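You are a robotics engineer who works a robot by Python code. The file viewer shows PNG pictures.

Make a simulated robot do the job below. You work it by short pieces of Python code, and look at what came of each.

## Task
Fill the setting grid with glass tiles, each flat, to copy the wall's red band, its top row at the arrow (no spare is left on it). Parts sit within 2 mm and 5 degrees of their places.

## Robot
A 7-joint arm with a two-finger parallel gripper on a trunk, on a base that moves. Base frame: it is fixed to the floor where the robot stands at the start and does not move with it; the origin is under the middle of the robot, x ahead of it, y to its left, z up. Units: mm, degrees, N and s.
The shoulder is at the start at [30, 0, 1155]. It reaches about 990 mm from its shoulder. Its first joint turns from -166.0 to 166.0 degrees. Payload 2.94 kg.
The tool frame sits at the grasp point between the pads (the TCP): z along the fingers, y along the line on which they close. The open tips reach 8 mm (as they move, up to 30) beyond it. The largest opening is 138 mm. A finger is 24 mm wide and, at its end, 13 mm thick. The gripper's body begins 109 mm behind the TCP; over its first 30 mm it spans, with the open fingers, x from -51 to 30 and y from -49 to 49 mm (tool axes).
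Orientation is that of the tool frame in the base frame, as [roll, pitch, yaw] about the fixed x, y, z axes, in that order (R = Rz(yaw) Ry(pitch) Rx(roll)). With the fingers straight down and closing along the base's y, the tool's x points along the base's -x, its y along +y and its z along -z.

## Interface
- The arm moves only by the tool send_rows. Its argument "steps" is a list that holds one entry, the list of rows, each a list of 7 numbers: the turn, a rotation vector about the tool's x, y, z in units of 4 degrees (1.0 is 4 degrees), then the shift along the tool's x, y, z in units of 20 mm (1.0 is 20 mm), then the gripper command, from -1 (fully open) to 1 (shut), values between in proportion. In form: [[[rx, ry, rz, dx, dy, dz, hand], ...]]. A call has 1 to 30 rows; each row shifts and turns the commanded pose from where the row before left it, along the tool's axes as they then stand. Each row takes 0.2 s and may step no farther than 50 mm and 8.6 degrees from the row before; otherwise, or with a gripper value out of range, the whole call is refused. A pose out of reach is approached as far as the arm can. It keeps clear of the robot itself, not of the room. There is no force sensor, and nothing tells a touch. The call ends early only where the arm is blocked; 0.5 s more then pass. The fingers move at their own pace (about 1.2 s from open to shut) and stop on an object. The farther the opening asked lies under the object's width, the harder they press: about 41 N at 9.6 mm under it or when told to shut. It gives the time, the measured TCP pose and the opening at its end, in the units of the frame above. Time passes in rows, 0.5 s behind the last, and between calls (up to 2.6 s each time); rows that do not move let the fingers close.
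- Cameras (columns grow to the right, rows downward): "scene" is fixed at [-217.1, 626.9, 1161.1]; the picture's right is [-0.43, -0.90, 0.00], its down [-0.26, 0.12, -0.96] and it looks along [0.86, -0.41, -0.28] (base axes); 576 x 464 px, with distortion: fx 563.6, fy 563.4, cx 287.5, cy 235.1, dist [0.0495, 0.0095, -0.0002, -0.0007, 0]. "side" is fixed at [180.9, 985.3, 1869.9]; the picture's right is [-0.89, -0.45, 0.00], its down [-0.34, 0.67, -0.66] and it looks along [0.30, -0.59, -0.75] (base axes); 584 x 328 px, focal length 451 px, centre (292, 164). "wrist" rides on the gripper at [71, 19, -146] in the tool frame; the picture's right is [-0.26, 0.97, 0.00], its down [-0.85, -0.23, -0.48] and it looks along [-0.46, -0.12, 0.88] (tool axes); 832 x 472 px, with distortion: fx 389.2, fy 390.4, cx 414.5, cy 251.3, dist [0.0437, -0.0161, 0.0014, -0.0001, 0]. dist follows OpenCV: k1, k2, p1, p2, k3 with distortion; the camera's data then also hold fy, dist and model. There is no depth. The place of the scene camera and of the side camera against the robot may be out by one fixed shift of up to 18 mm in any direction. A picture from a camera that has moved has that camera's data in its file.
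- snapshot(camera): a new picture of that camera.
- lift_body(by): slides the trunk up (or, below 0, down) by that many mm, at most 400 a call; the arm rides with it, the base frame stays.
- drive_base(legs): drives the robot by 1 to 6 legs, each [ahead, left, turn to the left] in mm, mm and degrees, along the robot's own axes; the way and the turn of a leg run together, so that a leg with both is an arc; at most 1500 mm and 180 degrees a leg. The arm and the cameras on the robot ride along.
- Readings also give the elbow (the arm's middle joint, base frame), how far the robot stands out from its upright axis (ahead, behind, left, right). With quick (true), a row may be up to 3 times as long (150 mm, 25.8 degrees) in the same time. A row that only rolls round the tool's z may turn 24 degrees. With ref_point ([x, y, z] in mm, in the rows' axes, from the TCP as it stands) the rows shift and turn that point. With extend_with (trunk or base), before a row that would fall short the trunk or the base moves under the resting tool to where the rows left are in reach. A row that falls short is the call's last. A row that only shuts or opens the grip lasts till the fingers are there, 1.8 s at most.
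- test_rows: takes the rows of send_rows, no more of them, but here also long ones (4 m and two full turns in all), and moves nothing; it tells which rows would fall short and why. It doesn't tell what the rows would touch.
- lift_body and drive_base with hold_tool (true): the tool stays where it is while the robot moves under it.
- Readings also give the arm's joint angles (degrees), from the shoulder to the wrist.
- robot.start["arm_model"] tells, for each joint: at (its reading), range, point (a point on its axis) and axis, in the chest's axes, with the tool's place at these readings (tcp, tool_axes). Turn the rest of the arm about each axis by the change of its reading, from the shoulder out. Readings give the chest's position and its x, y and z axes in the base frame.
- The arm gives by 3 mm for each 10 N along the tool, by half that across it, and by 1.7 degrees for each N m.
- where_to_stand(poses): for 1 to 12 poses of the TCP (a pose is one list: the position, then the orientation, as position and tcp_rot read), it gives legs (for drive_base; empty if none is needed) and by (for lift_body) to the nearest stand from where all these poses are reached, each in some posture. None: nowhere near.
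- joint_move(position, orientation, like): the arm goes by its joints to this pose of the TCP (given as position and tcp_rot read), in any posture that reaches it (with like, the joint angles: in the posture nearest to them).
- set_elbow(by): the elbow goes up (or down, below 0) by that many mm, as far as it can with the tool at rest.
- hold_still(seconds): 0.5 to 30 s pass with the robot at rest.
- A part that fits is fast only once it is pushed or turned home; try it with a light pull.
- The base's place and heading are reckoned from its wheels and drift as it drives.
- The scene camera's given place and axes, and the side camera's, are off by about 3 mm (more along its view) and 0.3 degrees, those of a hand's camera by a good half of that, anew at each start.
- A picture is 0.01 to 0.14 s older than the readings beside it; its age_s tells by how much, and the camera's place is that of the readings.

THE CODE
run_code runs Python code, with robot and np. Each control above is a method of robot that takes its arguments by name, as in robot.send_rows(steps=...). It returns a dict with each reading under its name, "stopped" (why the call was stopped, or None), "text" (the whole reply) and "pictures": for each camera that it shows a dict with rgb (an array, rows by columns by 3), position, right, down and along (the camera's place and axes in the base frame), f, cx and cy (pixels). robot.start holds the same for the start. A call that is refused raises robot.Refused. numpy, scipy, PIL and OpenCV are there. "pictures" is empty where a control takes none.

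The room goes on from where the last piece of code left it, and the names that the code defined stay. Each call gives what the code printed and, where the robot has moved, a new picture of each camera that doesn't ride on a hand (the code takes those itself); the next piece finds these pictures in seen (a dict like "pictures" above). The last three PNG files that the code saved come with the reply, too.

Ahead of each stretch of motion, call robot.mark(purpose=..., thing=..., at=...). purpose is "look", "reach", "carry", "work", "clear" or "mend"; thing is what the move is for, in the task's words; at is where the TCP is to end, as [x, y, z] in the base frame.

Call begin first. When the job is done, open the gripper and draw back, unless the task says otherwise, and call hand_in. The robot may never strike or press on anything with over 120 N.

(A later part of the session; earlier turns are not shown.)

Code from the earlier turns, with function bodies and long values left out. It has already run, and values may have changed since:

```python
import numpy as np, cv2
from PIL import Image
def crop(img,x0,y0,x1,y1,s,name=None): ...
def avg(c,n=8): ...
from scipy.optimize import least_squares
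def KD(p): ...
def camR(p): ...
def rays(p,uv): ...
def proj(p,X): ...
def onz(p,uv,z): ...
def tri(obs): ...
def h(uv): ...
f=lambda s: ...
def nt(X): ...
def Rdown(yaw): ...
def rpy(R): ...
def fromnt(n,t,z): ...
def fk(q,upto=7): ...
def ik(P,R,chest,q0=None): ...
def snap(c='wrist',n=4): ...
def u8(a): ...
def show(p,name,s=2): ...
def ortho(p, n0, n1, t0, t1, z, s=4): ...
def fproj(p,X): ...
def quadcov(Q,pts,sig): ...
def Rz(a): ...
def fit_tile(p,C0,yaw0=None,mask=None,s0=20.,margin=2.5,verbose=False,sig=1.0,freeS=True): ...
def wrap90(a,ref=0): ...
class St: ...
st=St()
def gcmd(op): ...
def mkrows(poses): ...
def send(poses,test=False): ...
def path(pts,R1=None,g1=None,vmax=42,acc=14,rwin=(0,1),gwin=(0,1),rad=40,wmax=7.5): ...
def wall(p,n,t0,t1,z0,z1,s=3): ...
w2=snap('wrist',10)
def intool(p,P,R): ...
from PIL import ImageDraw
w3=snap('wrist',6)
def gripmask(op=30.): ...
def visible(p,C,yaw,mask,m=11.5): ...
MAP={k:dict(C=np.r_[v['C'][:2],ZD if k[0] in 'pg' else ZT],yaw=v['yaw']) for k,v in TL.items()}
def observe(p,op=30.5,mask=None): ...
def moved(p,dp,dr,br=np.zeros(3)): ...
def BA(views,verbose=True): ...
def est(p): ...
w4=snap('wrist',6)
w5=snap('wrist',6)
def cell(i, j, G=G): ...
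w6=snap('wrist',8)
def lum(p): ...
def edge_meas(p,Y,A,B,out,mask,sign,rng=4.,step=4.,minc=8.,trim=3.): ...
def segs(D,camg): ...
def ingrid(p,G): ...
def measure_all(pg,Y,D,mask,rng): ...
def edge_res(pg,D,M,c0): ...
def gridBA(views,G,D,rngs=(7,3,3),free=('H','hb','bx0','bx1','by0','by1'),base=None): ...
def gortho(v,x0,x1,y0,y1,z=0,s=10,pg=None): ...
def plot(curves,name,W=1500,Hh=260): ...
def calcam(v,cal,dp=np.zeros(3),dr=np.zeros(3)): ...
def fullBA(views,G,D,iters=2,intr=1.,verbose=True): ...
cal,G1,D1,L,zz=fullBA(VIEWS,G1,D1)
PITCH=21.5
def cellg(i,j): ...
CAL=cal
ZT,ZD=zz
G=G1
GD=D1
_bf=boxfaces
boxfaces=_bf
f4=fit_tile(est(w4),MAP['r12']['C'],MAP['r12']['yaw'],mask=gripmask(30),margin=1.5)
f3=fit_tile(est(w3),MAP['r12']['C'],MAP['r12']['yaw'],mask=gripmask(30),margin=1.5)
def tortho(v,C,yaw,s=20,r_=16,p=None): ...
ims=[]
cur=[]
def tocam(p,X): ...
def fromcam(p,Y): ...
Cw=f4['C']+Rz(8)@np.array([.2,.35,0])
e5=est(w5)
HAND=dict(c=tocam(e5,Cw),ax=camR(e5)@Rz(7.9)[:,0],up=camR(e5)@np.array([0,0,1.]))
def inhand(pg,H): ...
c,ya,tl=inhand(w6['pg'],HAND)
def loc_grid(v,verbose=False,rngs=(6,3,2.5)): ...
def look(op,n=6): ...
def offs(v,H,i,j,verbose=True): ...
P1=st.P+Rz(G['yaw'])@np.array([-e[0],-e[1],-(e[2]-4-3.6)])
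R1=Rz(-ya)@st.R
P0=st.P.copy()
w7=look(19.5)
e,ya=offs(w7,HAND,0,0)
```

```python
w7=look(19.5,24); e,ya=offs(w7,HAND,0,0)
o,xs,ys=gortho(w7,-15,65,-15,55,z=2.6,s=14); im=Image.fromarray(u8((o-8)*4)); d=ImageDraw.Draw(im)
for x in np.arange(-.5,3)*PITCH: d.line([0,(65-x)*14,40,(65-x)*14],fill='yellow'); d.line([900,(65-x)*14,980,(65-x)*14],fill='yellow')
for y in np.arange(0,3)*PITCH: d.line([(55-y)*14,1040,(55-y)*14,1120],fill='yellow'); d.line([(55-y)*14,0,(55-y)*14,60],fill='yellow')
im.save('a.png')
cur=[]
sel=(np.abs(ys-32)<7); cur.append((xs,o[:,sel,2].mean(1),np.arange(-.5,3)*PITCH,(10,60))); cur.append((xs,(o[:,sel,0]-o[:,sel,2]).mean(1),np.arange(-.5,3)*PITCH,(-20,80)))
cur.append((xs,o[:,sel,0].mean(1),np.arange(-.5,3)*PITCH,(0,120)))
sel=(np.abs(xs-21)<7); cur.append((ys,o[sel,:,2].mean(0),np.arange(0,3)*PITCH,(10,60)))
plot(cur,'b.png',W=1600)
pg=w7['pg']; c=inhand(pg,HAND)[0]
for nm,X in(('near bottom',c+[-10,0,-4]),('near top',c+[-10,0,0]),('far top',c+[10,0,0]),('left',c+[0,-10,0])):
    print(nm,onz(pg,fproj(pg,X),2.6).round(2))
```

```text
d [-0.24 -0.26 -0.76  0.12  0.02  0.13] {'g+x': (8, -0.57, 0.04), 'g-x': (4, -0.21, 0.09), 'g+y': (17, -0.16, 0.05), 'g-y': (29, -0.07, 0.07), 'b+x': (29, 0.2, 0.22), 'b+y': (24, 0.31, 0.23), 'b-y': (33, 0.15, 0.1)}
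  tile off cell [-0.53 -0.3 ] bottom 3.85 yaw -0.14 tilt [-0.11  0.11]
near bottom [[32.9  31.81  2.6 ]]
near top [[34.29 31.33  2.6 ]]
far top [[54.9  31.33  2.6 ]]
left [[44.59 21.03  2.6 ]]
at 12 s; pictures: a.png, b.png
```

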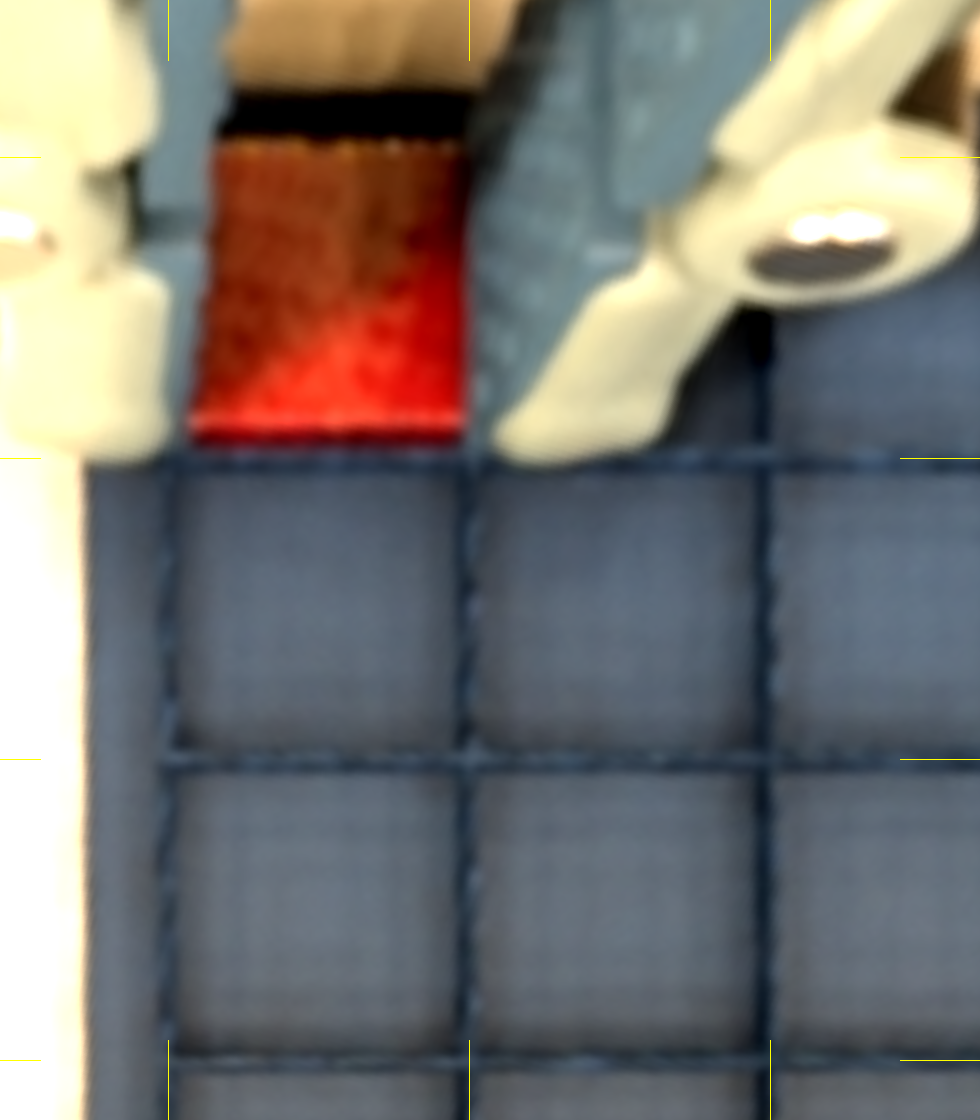

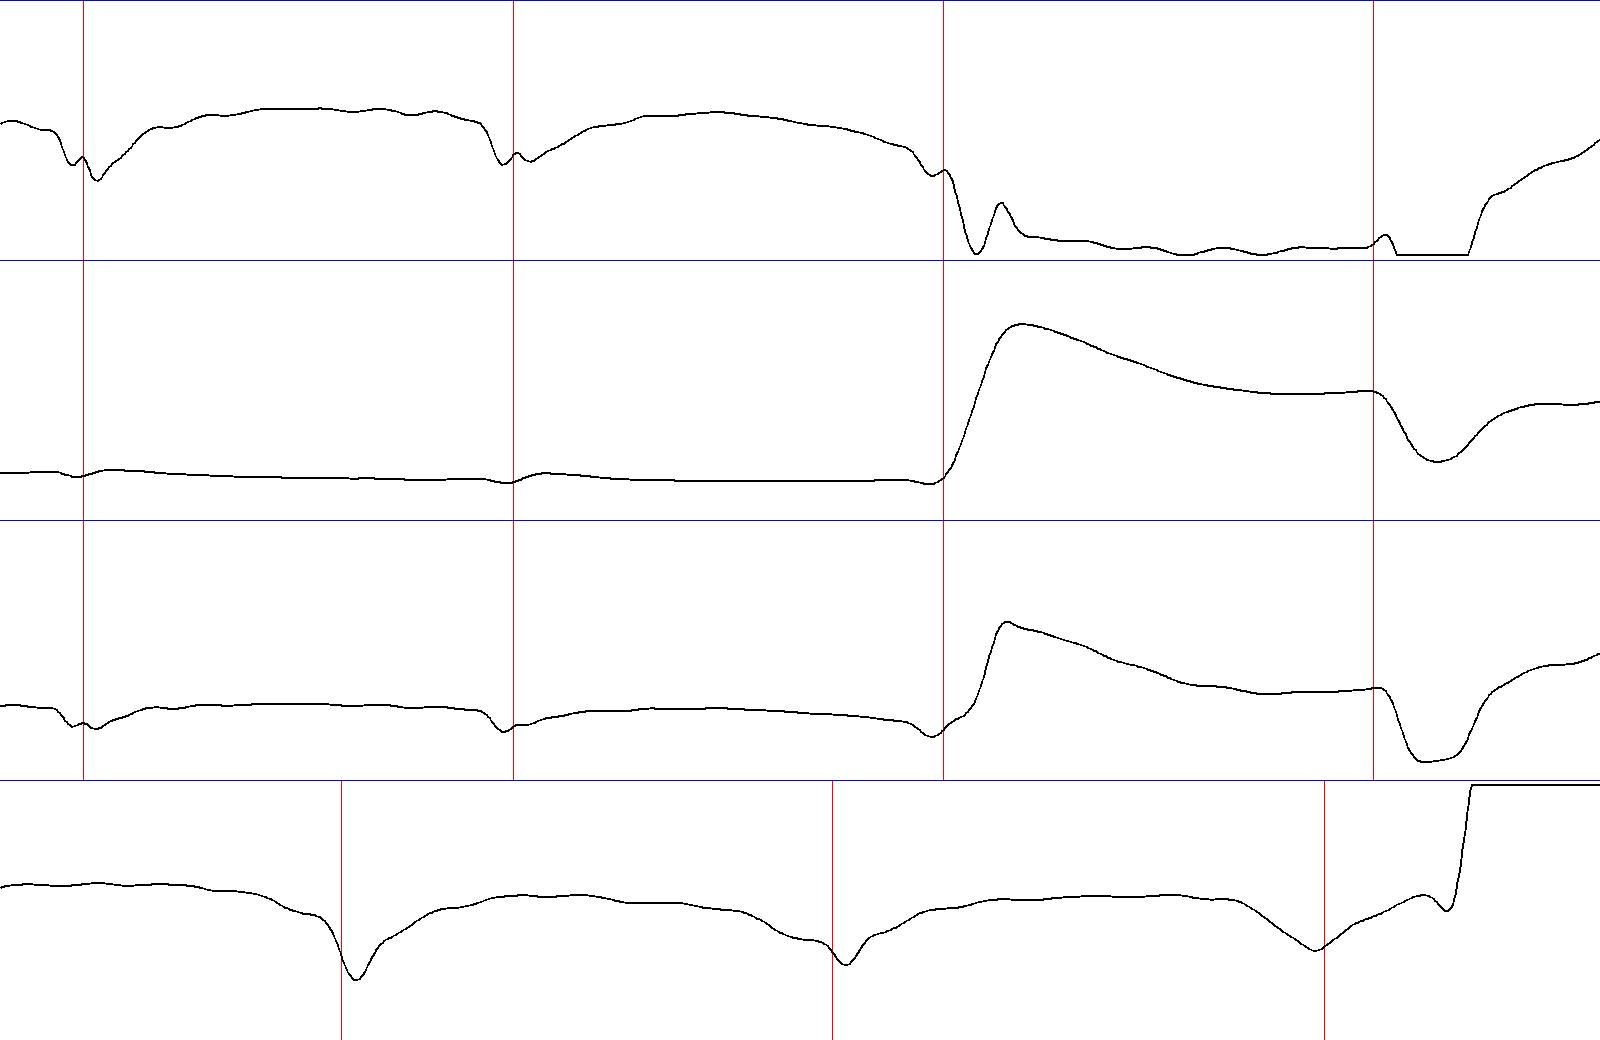

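```python
P0=st.P.copy(); dxy=Rz(G['yaw'])@np.array([0.5,0.2,0])
r=send([(P0+dxy+[0,0,-.6],st.R,st.g),(P0+dxy+[0,0,-2.2],st.R,st.g),(P0+dxy+[0,0,-3.5],st.R,st.g)])
w8=look(19.5,10); e,ya=offs(w8,HAND,0,0)
crop(u8(w8['rgb']*2.6),320,130,500,270,8,'b.png')
```

```text
t=12.3 rows=3 nt=[594.7 403.5 840.2] err=[ 0.5 -0.7  5.4] rot err=[-0.3 -0.1  0.1] op=19.5 q=[13.2, 53.4, 28.0, 91.6, -33.6, 43.5, -7.2] 
  d [-0.18 -0.19 -0.76  0.1   0.02  0.13] {'g+x': (8, -0.57, 0.05), 'g-x': (4, -0.23, 0.07), 'g+y': (17, -0.16, 0.04), 'g-y': (29, -0.07, 0.07), 'b+x': (29, 0.18, 0.21), 'b+y': (24, 0.31, 0.23), 'b-y': (33, 0.16, 0.1)}
  tile off cell [-0.53 -0.29] bottom 3.83 yaw -0.15 tilt [-0.07  0.18]
at 12 s; pictures: scene, side, b.png
```

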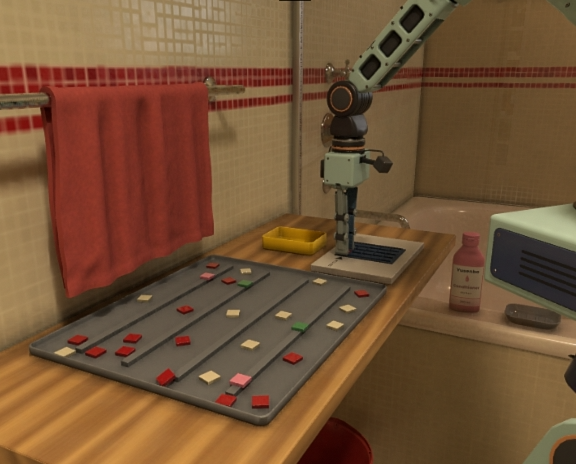

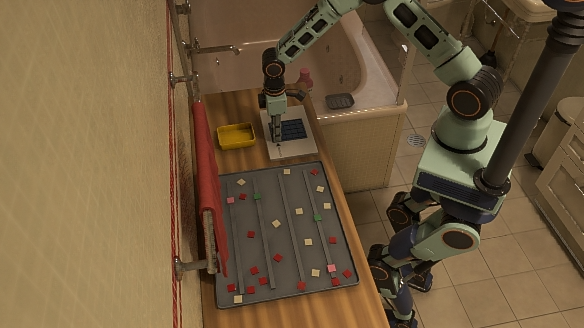

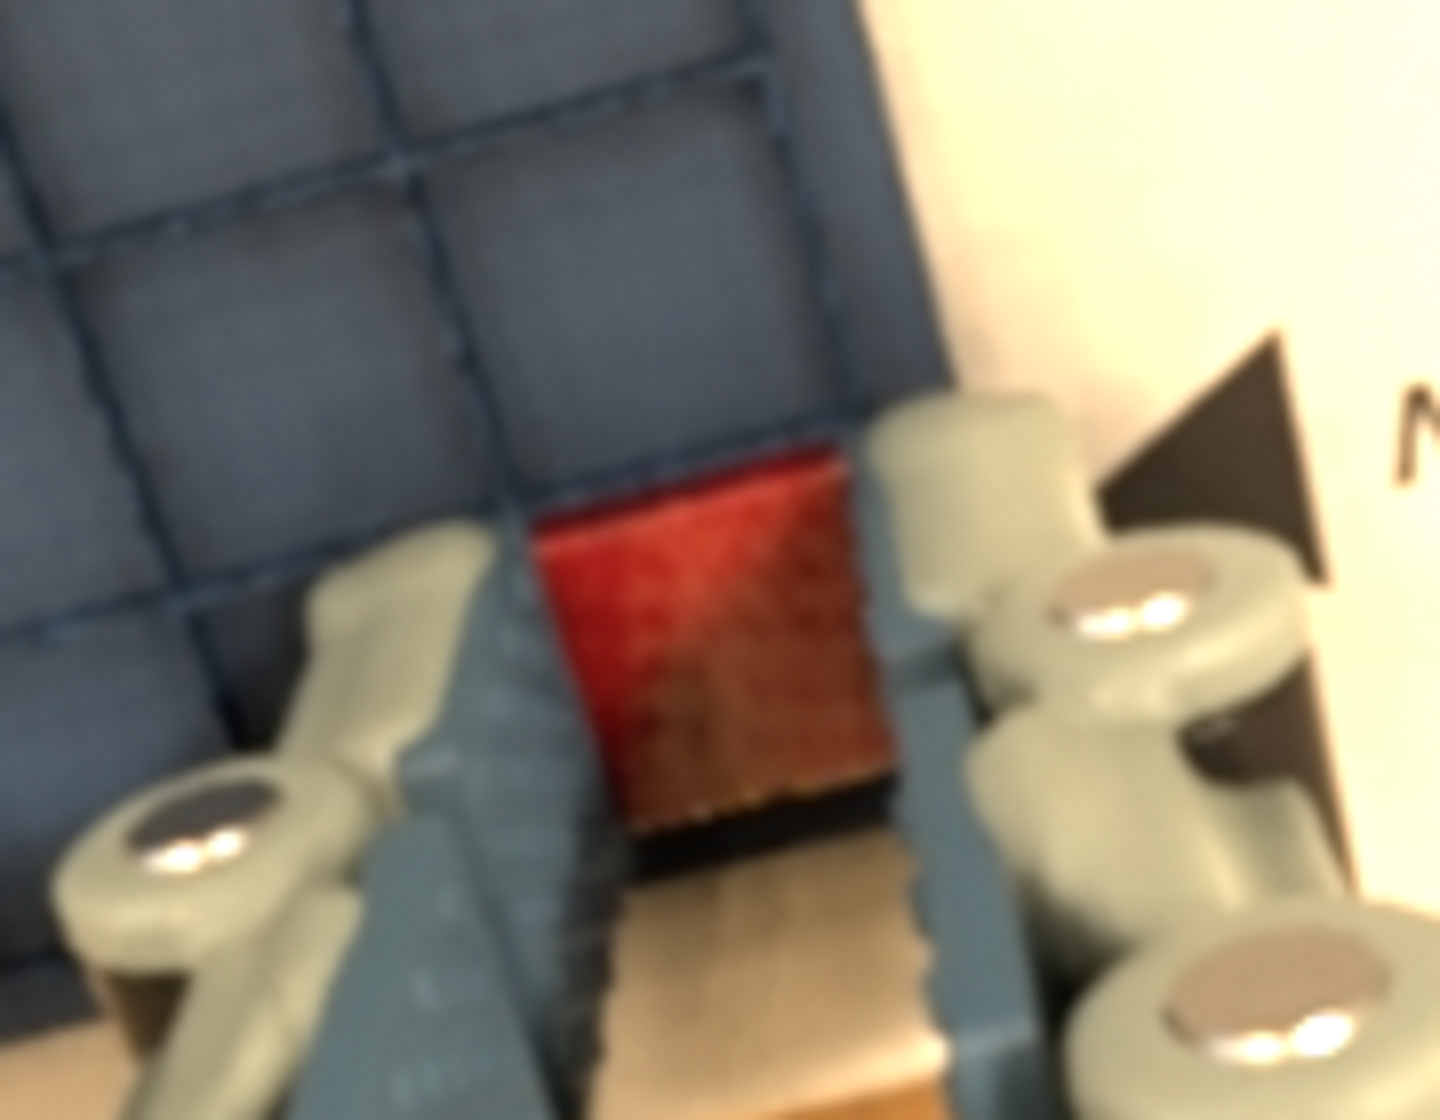

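```python
robot.mark(purpose='mend',thing='red tile resting on a rib of the setting grid',at=[float(v) for v in st.P])
P0=st.P.copy()
r=send([(P0+[0,0,3.5],st.R,st.g),(P0+[0,0,5.0],st.R,st.g)])
w9=look(19.5,10); e,ya=offs(w9,HAND,0,0)
crop(u8(w9['rgb']*2.6),320,130,500,270,8,'b.png')
```

```text
t=12.9 rows=2 nt=[595.4 403.  840.3] err=[0.7 0.1 0.5] rot err=[-0.16 -0.12  0.2 ] op=19.5 q=[13.2, 53.2, 28.1, 91.7, -33.4, 43.6, -7.2] 
  d [-0.01 -0.02  0.4   0.11 -0.01  0.15] {'g+x': (8, -0.53, 0.06), 'g-x': (4, -0.21, 0.06), 'g+y': (17, -0.17, 0.07), 'g-y': (29, -0.07, 0.07), 'b+x': (29, 0.19, 0.24), 'b+y': (24, 0.32, 0.24), 'b-y': (33, 0.16, 0.09)}
  tile off cell [-0.23 -0.03] bottom 4.62 yaw -0.14 tilt [-0.02  0.15]
at 13 s; pictures: scene, side, b.png
```

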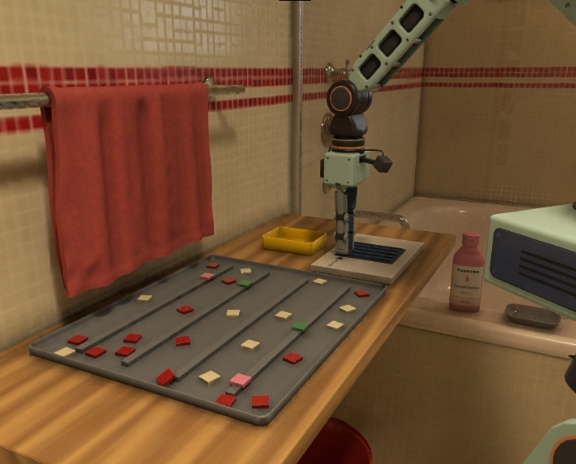

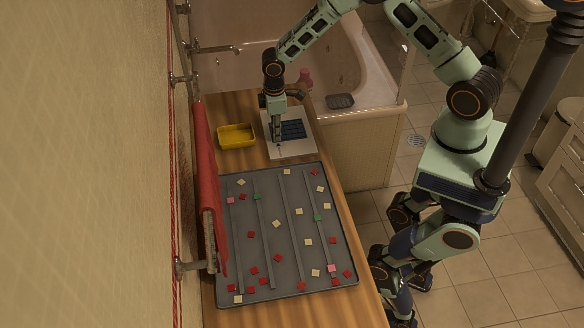

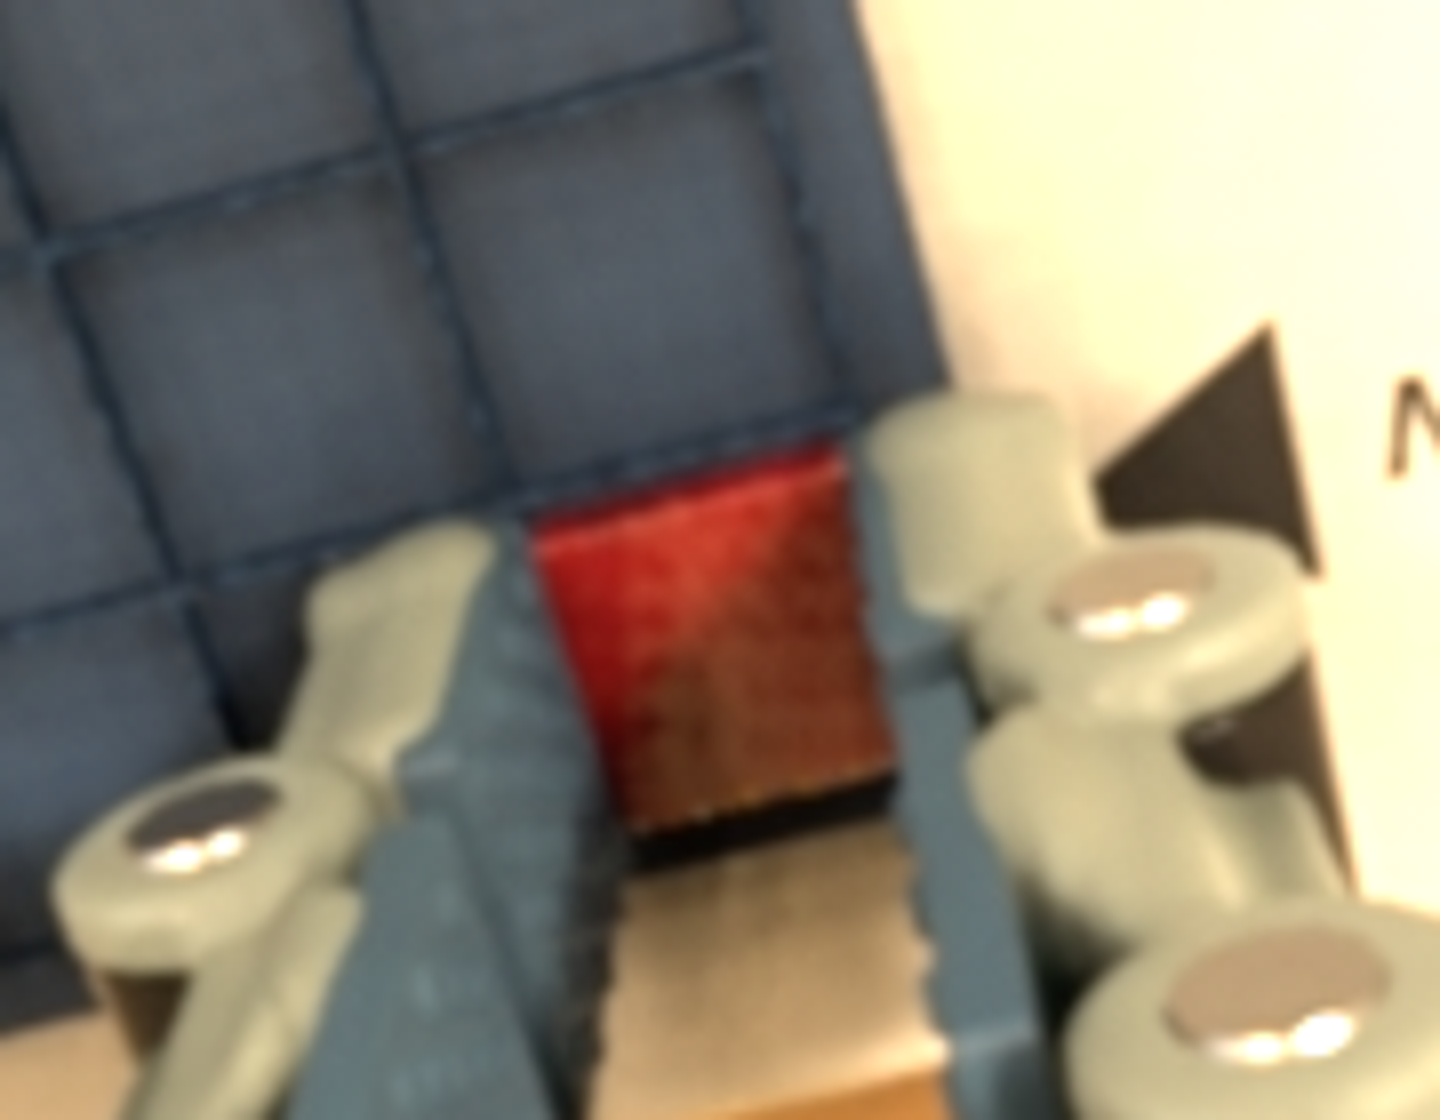

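```python
w9=look(19.5,24); offs(w9,HAND,0,0)
ims=[];cur=[]
for v,k in((w9,'c8'),(w3,'r13'),(w2,'r11'),(w2,'c10')):
    p=est(v); f_=fit_tile(p,MAP[k]['C'],MAP[k]['yaw'],margin=2.)
    o,xs=tortho(v,f_['C'],f_['yaw'],s=11,r_=17); ims.append(u8(o*2))
    rel=Rz(f_['yaw']).T@(p['position']-f_['C']); print(k,rel.round(1),'tan',((np.abs(rel[:2])-10)/(rel[2]+4)).round(3))
    ax=int(abs(rel[1])>abs(rel[0]))
    pr=o[:,np.abs(xs)<5].mean(1) if ax==0 else o[np.abs(xs)<5].mean(0)
    cur.append((xs,pr[:,1] if k[0]=='r' else pr[:,0],[-15,-14,-13,-12,-11,-10,10,11,12,13,14,15],(0,90 if k[0]=='r' else 200)))
Image.fromarray(np.hstack(ims)).save('a.png'); plot(cur,'b.png',W=1700)
```

```text
d [-0.01 -0.02  0.4   0.11 -0.02  0.15] {'g+x': (8, -0.53, 0.06), 'g-x': (4, -0.21, 0.06), 'g+y': (17, -0.17, 0.07), 'g-y': (29, -0.07, 0.07), 'b+x': (29, 0.19, 0.24), 'b+y': (24, 0.32, 0.24), 'b-y': (33, 0.16, 0.09)}
  tile off cell [-0.23 -0.03] bottom 4.61 yaw -0.14 tilt [-0.02  0.15]
c8 [ -36.5 -133.   188.2] tan [0.138 0.64 ]
r13 [-122.1  -38.3  176. ] tan [0.623 0.157]
r11 [ -71.4 -160.3  278.9] tan [0.217 0.531]
c10 [-234.6  -52.1  278.9] tan [0.794 0.149]
at 13 s; pictures: a.png, b.png
```

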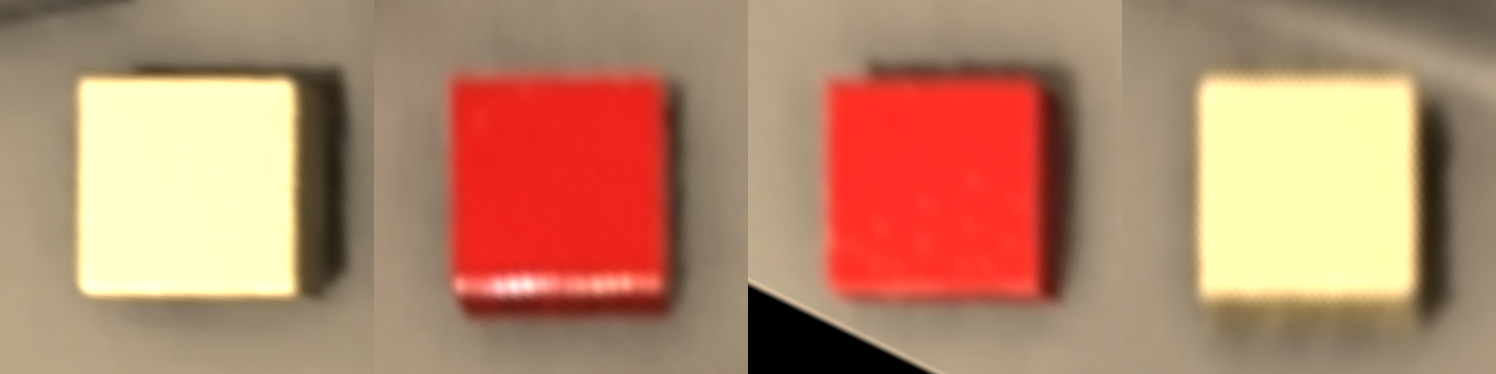

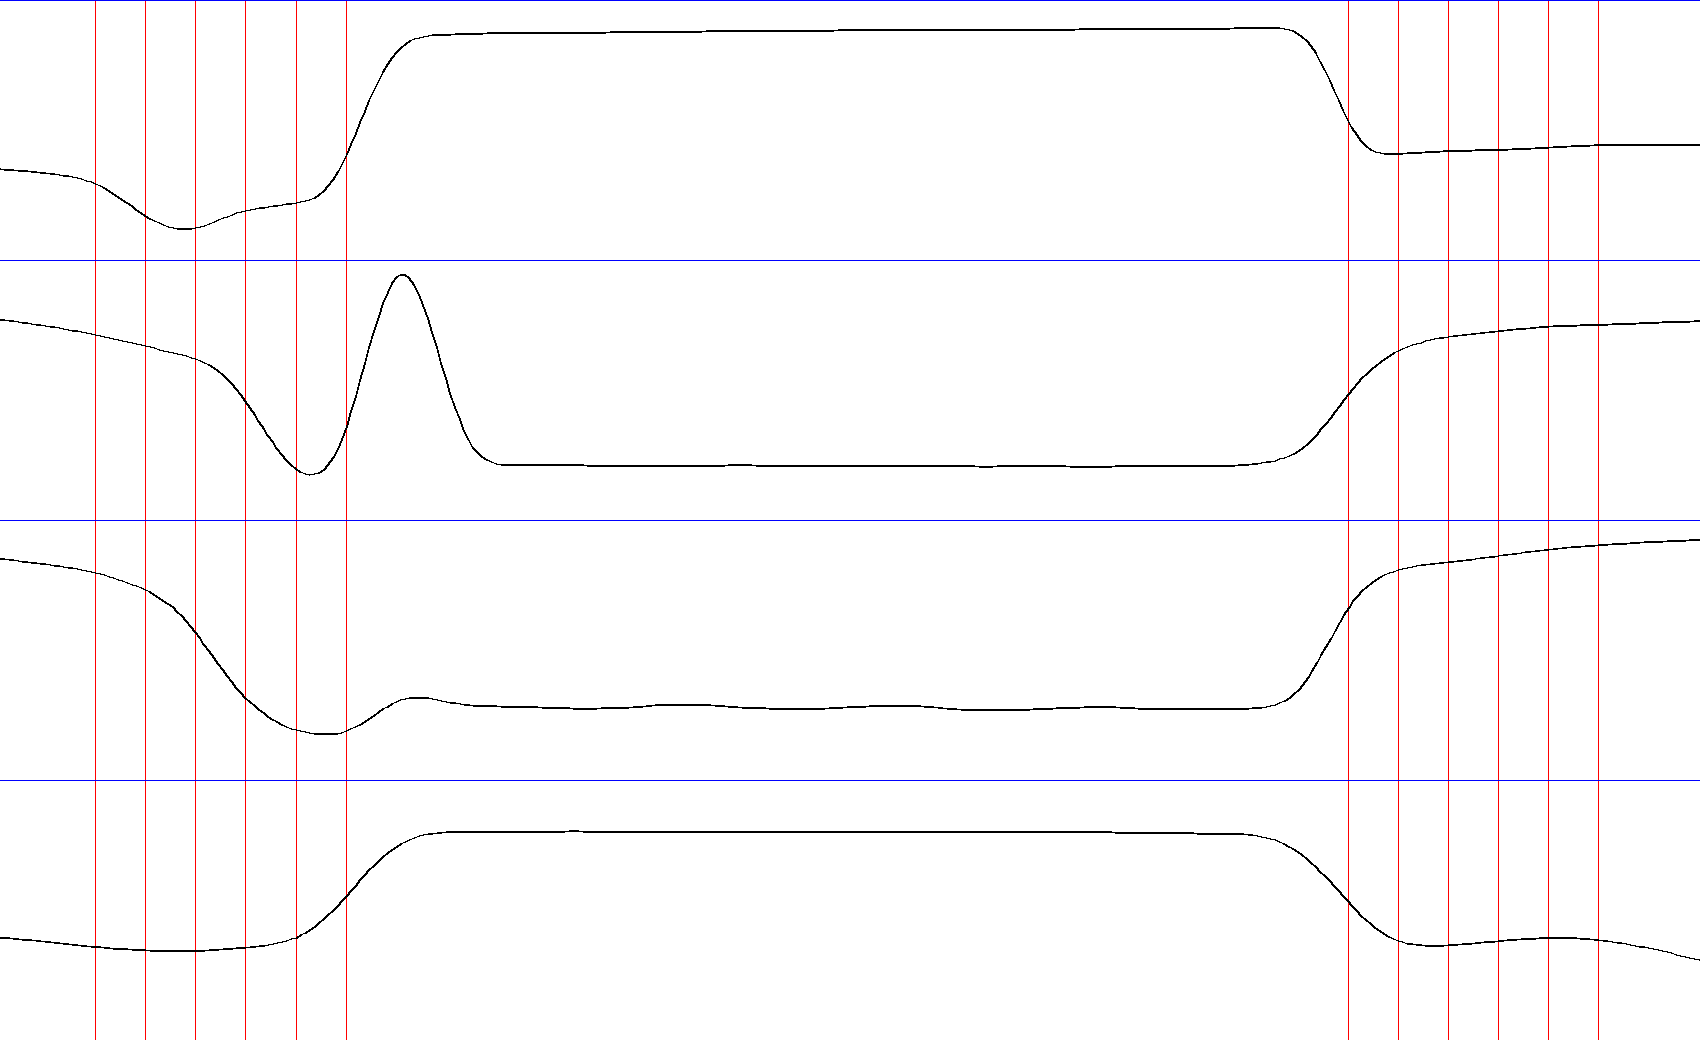

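```python
P0=st.P.copy(); dxy=Rz(G['yaw'])@np.array([-0.1,0.0,0])
robot.mark(purpose='carry',thing='red tile into its cell of the setting grid',at=[float(v) for v in P0+[0,0,-3.2]])
r=send([(P0+dxy+[0,0,-1.8],st.R,st.g),(P0+dxy+[0,0,-3.2],st.R,st.g)])
w10=look(19.5,10); e,ya=offs(w10,HAND,0,0)
crop(u8(w10['rgb']*2.6),320,130,500,270,8,'b.png')
```

```text
t=13.6 rows=2 nt=[594.6 402.  839.7] err=[-0.4  0.5  3.1] rot err=[-0.18 -0.26  0.2 ] op=19.5 q=[13.2, 53.3, 28.0, 91.7, -33.5, 43.4, -7.2] 
  d [-0.13 -0.11  0.99  0.05 -0.07  0.16] {'g+x': (8, -0.54, 0.04), 'g-x': (4, -0.2, 0.06), 'g+y': (17, -0.16, 0.07), 'g-y': (29, -0.08, 0.07), 'b+x': (29, 0.19, 0.23), 'b+y': (24, 0.31, 0.24), 'b-y': (32, 0.19, 0.09)}
  tile off cell [-0.23  0.05] bottom 3.82 yaw -0.14 tilt [-0.1   0.19]
at 14 s; pictures: scene, side, b.png
```

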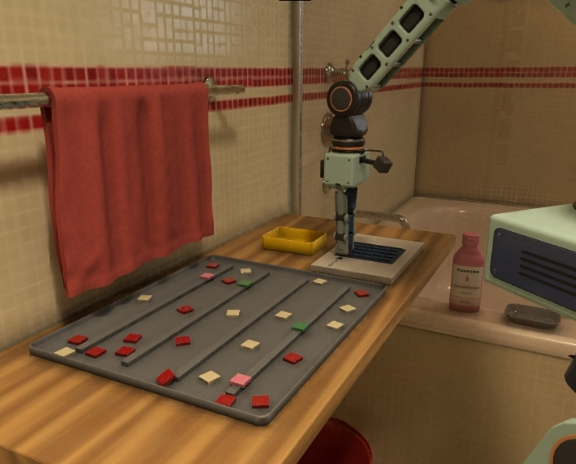

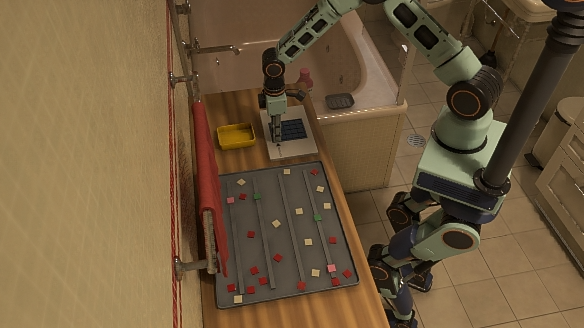

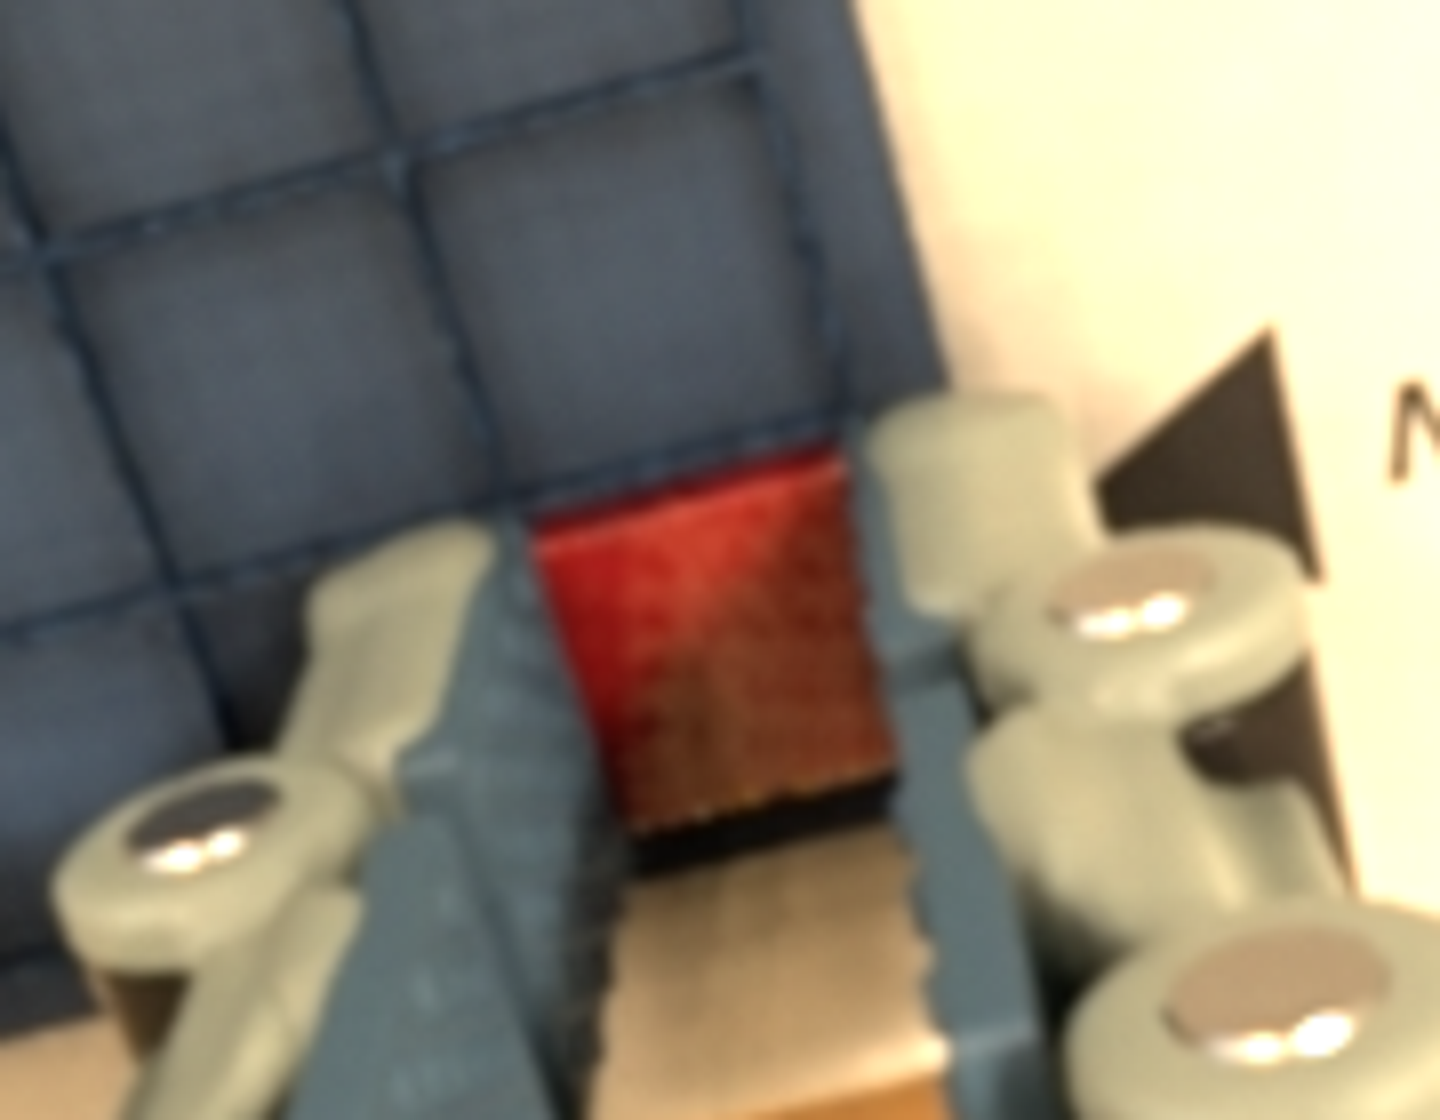

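```python
# camera in a tool frame whose origin is on the finger axis
def toolcam(v=None):
    e=est(w5); q=intool(e,fromcam(e,HAND['c'])+[0,0,26.],Rdown(7.9)); return q
TC=toolcam(); print(TC['position'])
def capc(v,c,r=(15,11)):
    x0,y0=int(c[0]-r[0]-4),int(c[1]-r[1]-4); a=v['rgb'][y0:y0+2*r[1]+9,x0:x0+2*r[0]+9]
    return a,(x0,y0)
feat={'L up':((305,293),(322,290)),'R up':((499,248),(480,253)),'L low':((332,234),(345,231)),'R low':((476,199),(461,202))}
ims=[]
for k,(a,b) in feat.items():
    r_=(17,12) if 'up' in k else (12,8)
    A,oa=capc(w3,a,r_); B,ob=capc(w5,b,r_)
    gA=cv2.GaussianBlur(np.minimum(A[...,1],130).astype(np.float32),(0,0),.6); gB=cv2.GaussianBlur(np.minimum(B[...,1],130).astype(np.float32),(0,0),.6)
    m=np.zeros(gA.shape,np.uint8); cv2.ellipse(m,(r_[0]+4,r_[1]+4),(r_[0],r_[1]-1),-18,0,360,1,-1)
    cc,Wm=cv2.findTransformECC(gA,gB,np.eye(2,3,dtype=np.float32),cv2.MOTION_TRANSLATION,(3,100,1e-6),m,1)
    ua=np.array(a,float); ub=ua-oa+Wm[:,2]+ob
    out=[]
    for u in(ua,ub):
        d=rays(TC,u)[0]; out.append(TC['position']+d*(13-TC['position'][0])/d[0])
    print(k,round(cc,3),out[0].round(2),(out[1]-out[0]).round(2))
    ims.append(np.vstack([cv2.resize(u8(X*1.6),(344,264),interpolation=cv2.INTER_CUBIC) for X in(A,B)]))
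Image.fromarray(np.hstack(ims)).save('a.png')
s=snap('scene',20); crop(u8(s['rgb']*1.5),315,175,415,275,12,'b.png')
```

```text
[  69.5002191    19.94654973 -146.95325706]
L up 0.967 [ 13.   -29.03 -49.12] [ 0.    5.64 -0.68]
R up 0.992 [ 13.    29.95 -49.76] [ 0.   -5.57 -0.63]
L low 0.994 [ 13.   -28.08  -9.24] [ 0.    5.62 -0.63]
R low 0.991 [ 13.    29.08 -10.78] [ 0.   -5.52 -0.51]
at 14 s; pictures: a.png, b.png
```

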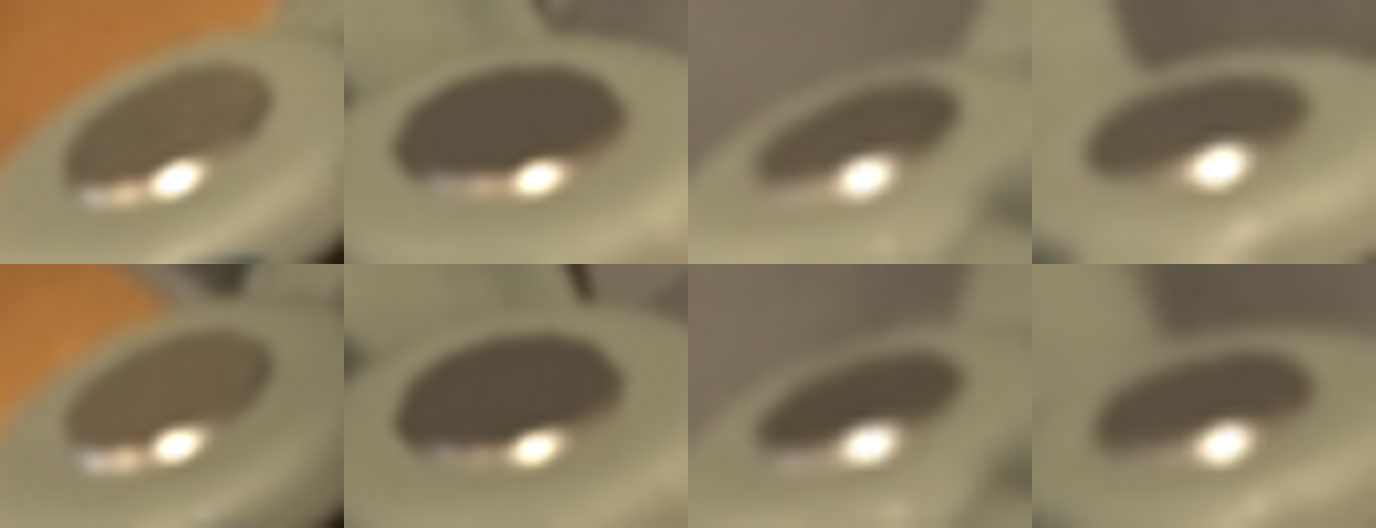

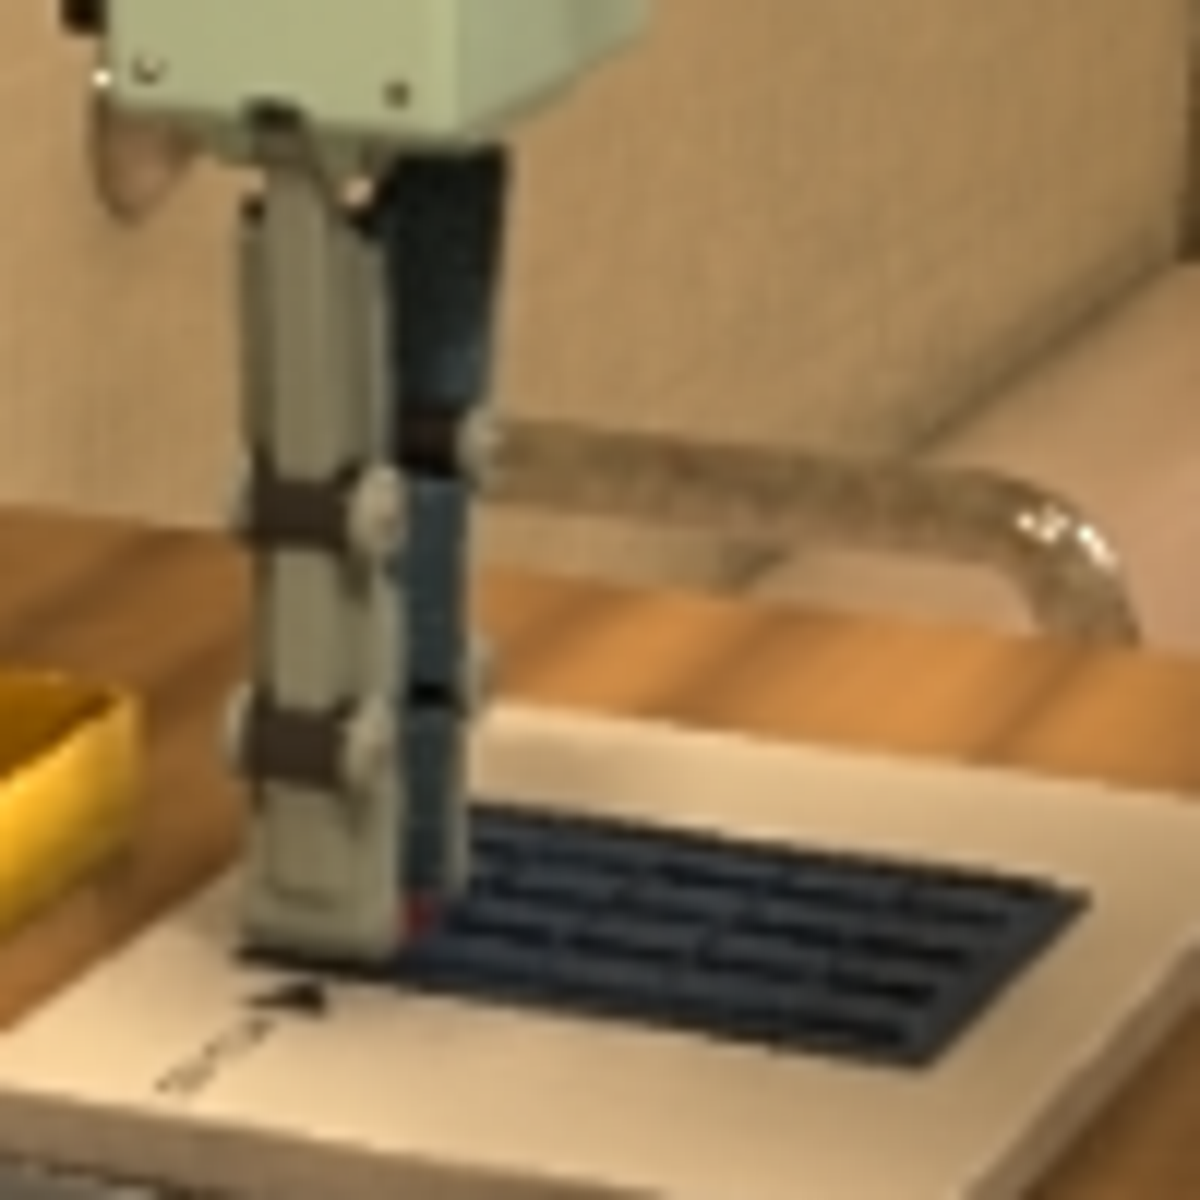

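```python
w10=look(19.5,40); offs(w10,HAND,0,0)
o,xs,ys=gortho(w10,22,62,12,52,z=3.0,s=28); im=Image.fromarray(u8(255*np.clip((o-5)/110,0,1)**.7)); d=ImageDraw.Draw(im)
for x in (32.25,53.75): d.line([0,(62-x)*28,60,(62-x)*28],fill='yellow'); d.line([1060,(62-x)*28,1120,(62-x)*28],fill='yellow')
for y in (21.5,43): d.line([(52-y)*28,1080,(52-y)*28,1120],fill='yellow'); d.line([(52-y)*28,0,(52-y)*28,60],fill='yellow')
im.save('a.png')
cur=[]
o,xs,ys=gortho(w10,-60,62,-50,52,z=3.0,s=14); Yo=o@np.array([.299,.587,.114])
sel=np.abs(ys-32)<7; m=(xs>28)&(xs<38); cur.append((xs[m],Yo[m][:,sel].mean(1),np.arange(29.25,38),(15,60)))
m=(xs>50)&(xs<60); cur.append((xs[m],Yo[m][:,sel].mean(1),np.arange(50.75,60),(0,60)))
sel=(np.abs(np.abs(ys)-10.75)<7)|(np.abs(np.abs(ys)-32.25)<7)
m=(xs>-37)&(xs<-27); cur.append((xs[m],Yo[m][:,sel].mean(1),np.arange(-36.25,-27),(15,40)))
m=(xs>-15.5)&(xs<-5.5); cur.append((xs[m],Yo[m][:,sel].mean(1),np.arange(-14.75,-6),(15,40)))
m=(xs>6)&(xs<16); cur.append((xs[m],Yo[m][:,sel].mean(1),np.arange(6.75,16),(15,40)))
plot(cur,'b.png',W=1200,Hh=220)
```

```text
d [-0.13 -0.11  0.99  0.05 -0.07  0.16] {'g+x': (8, -0.54, 0.04), 'g-x': (4, -0.2, 0.06), 'g+y': (17, -0.16, 0.07), 'g-y': (29, -0.08, 0.07), 'b+x': (29, 0.19, 0.23), 'b+y': (24, 0.32, 0.24), 'b-y': (32, 0.2, 0.09)}
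  tile off cell [-0.23  0.05] bottom 3.82 yaw -0.14 tilt [-0.1   0.19]
at 14 s; pictures: a.png, b.png
```

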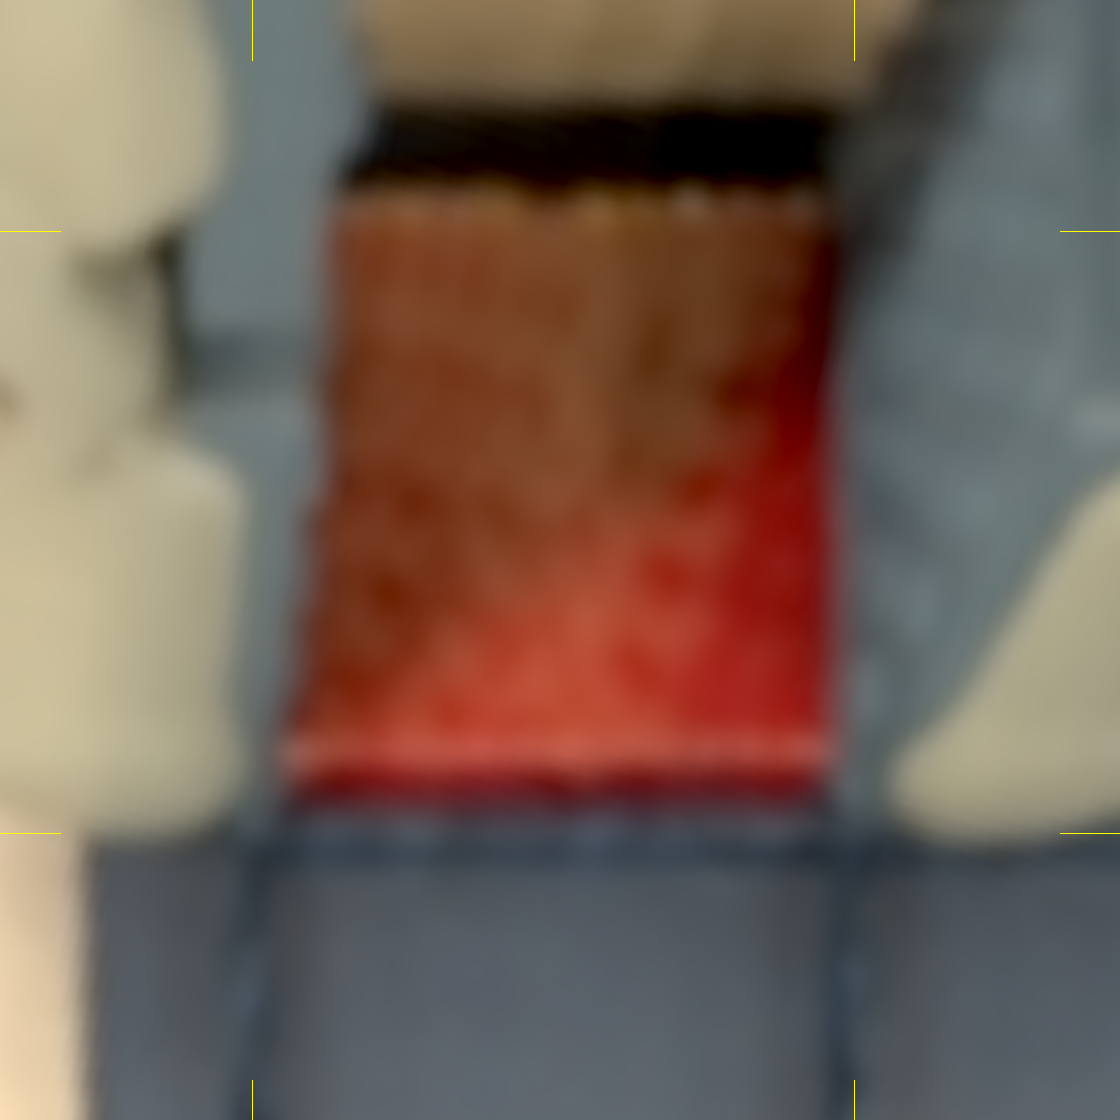

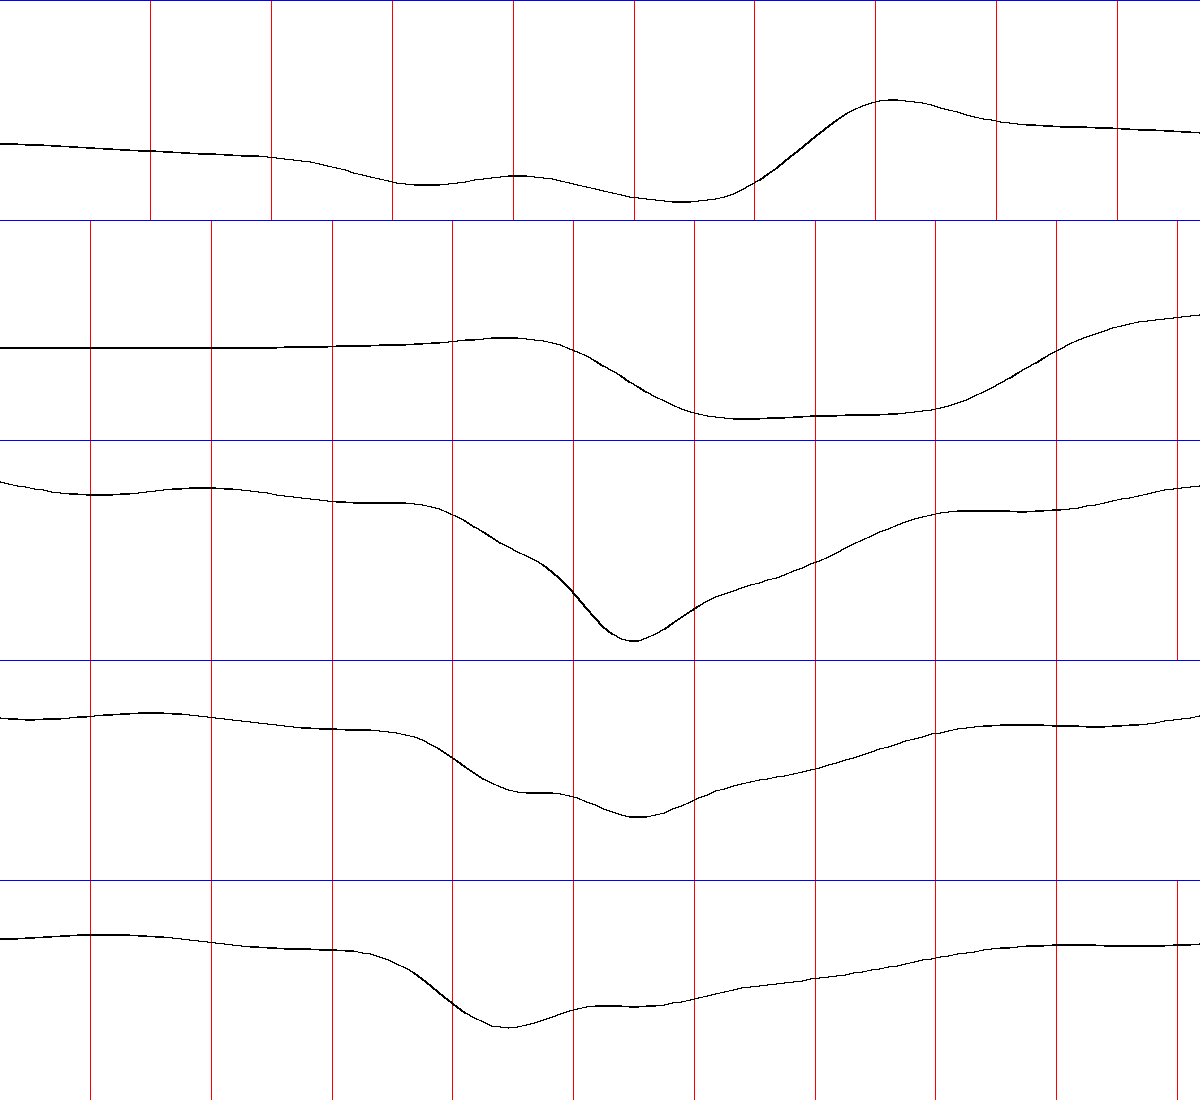

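```python
P0=st.P.copy(); Rg=Rz(G['yaw'])
robot.mark(purpose='work',thing='red tile, slid into its cell of the setting grid',at=[float(v) for v in P0+Rg@[-1.2,-.45,.8]])
r=send([(P0+Rg@np.array(d),st.R,st.g) for d in([-.3,-.15,.8],[-.6,-.3,.8],[-.9,-.4,.8],[-1.2,-.45,.8])])
w11=look(19.5,10); e,ya=offs(w11,HAND,0,0)
crop(u8(w11['rgb']*2.6),320,130,500,270,8,'b.png')
```

```text
t=14.6 rows=4 nt=[594.6 402.3 839.7] err=[0.5 1.3 2.3] rot err=[-0.04 -0.28  0.2 ] op=19.5 q=[13.3, 53.2, 28.0, 91.8, -33.4, 43.3, -7.4] 
  d [-0.55  0.72  0.37  0.15 -0.04  0.12] {'g+x': (8, -0.54, 0.05), 'g-x': (4, -0.21, 0.08), 'g+y': (17, -0.16, 0.05), 'g-y': (29, -0.08, 0.07), 'b+x': (29, 0.19, 0.22), 'b+y': (24, 0.31, 0.23), 'b-y': (32, 0.2, 0.09)}
  tile off cell [-0.27 -0.29] bottom 3.85 yaw -0.11 tilt [-0.17  0.1 ]
at 15 s; pictures: scene, side, b.png
```

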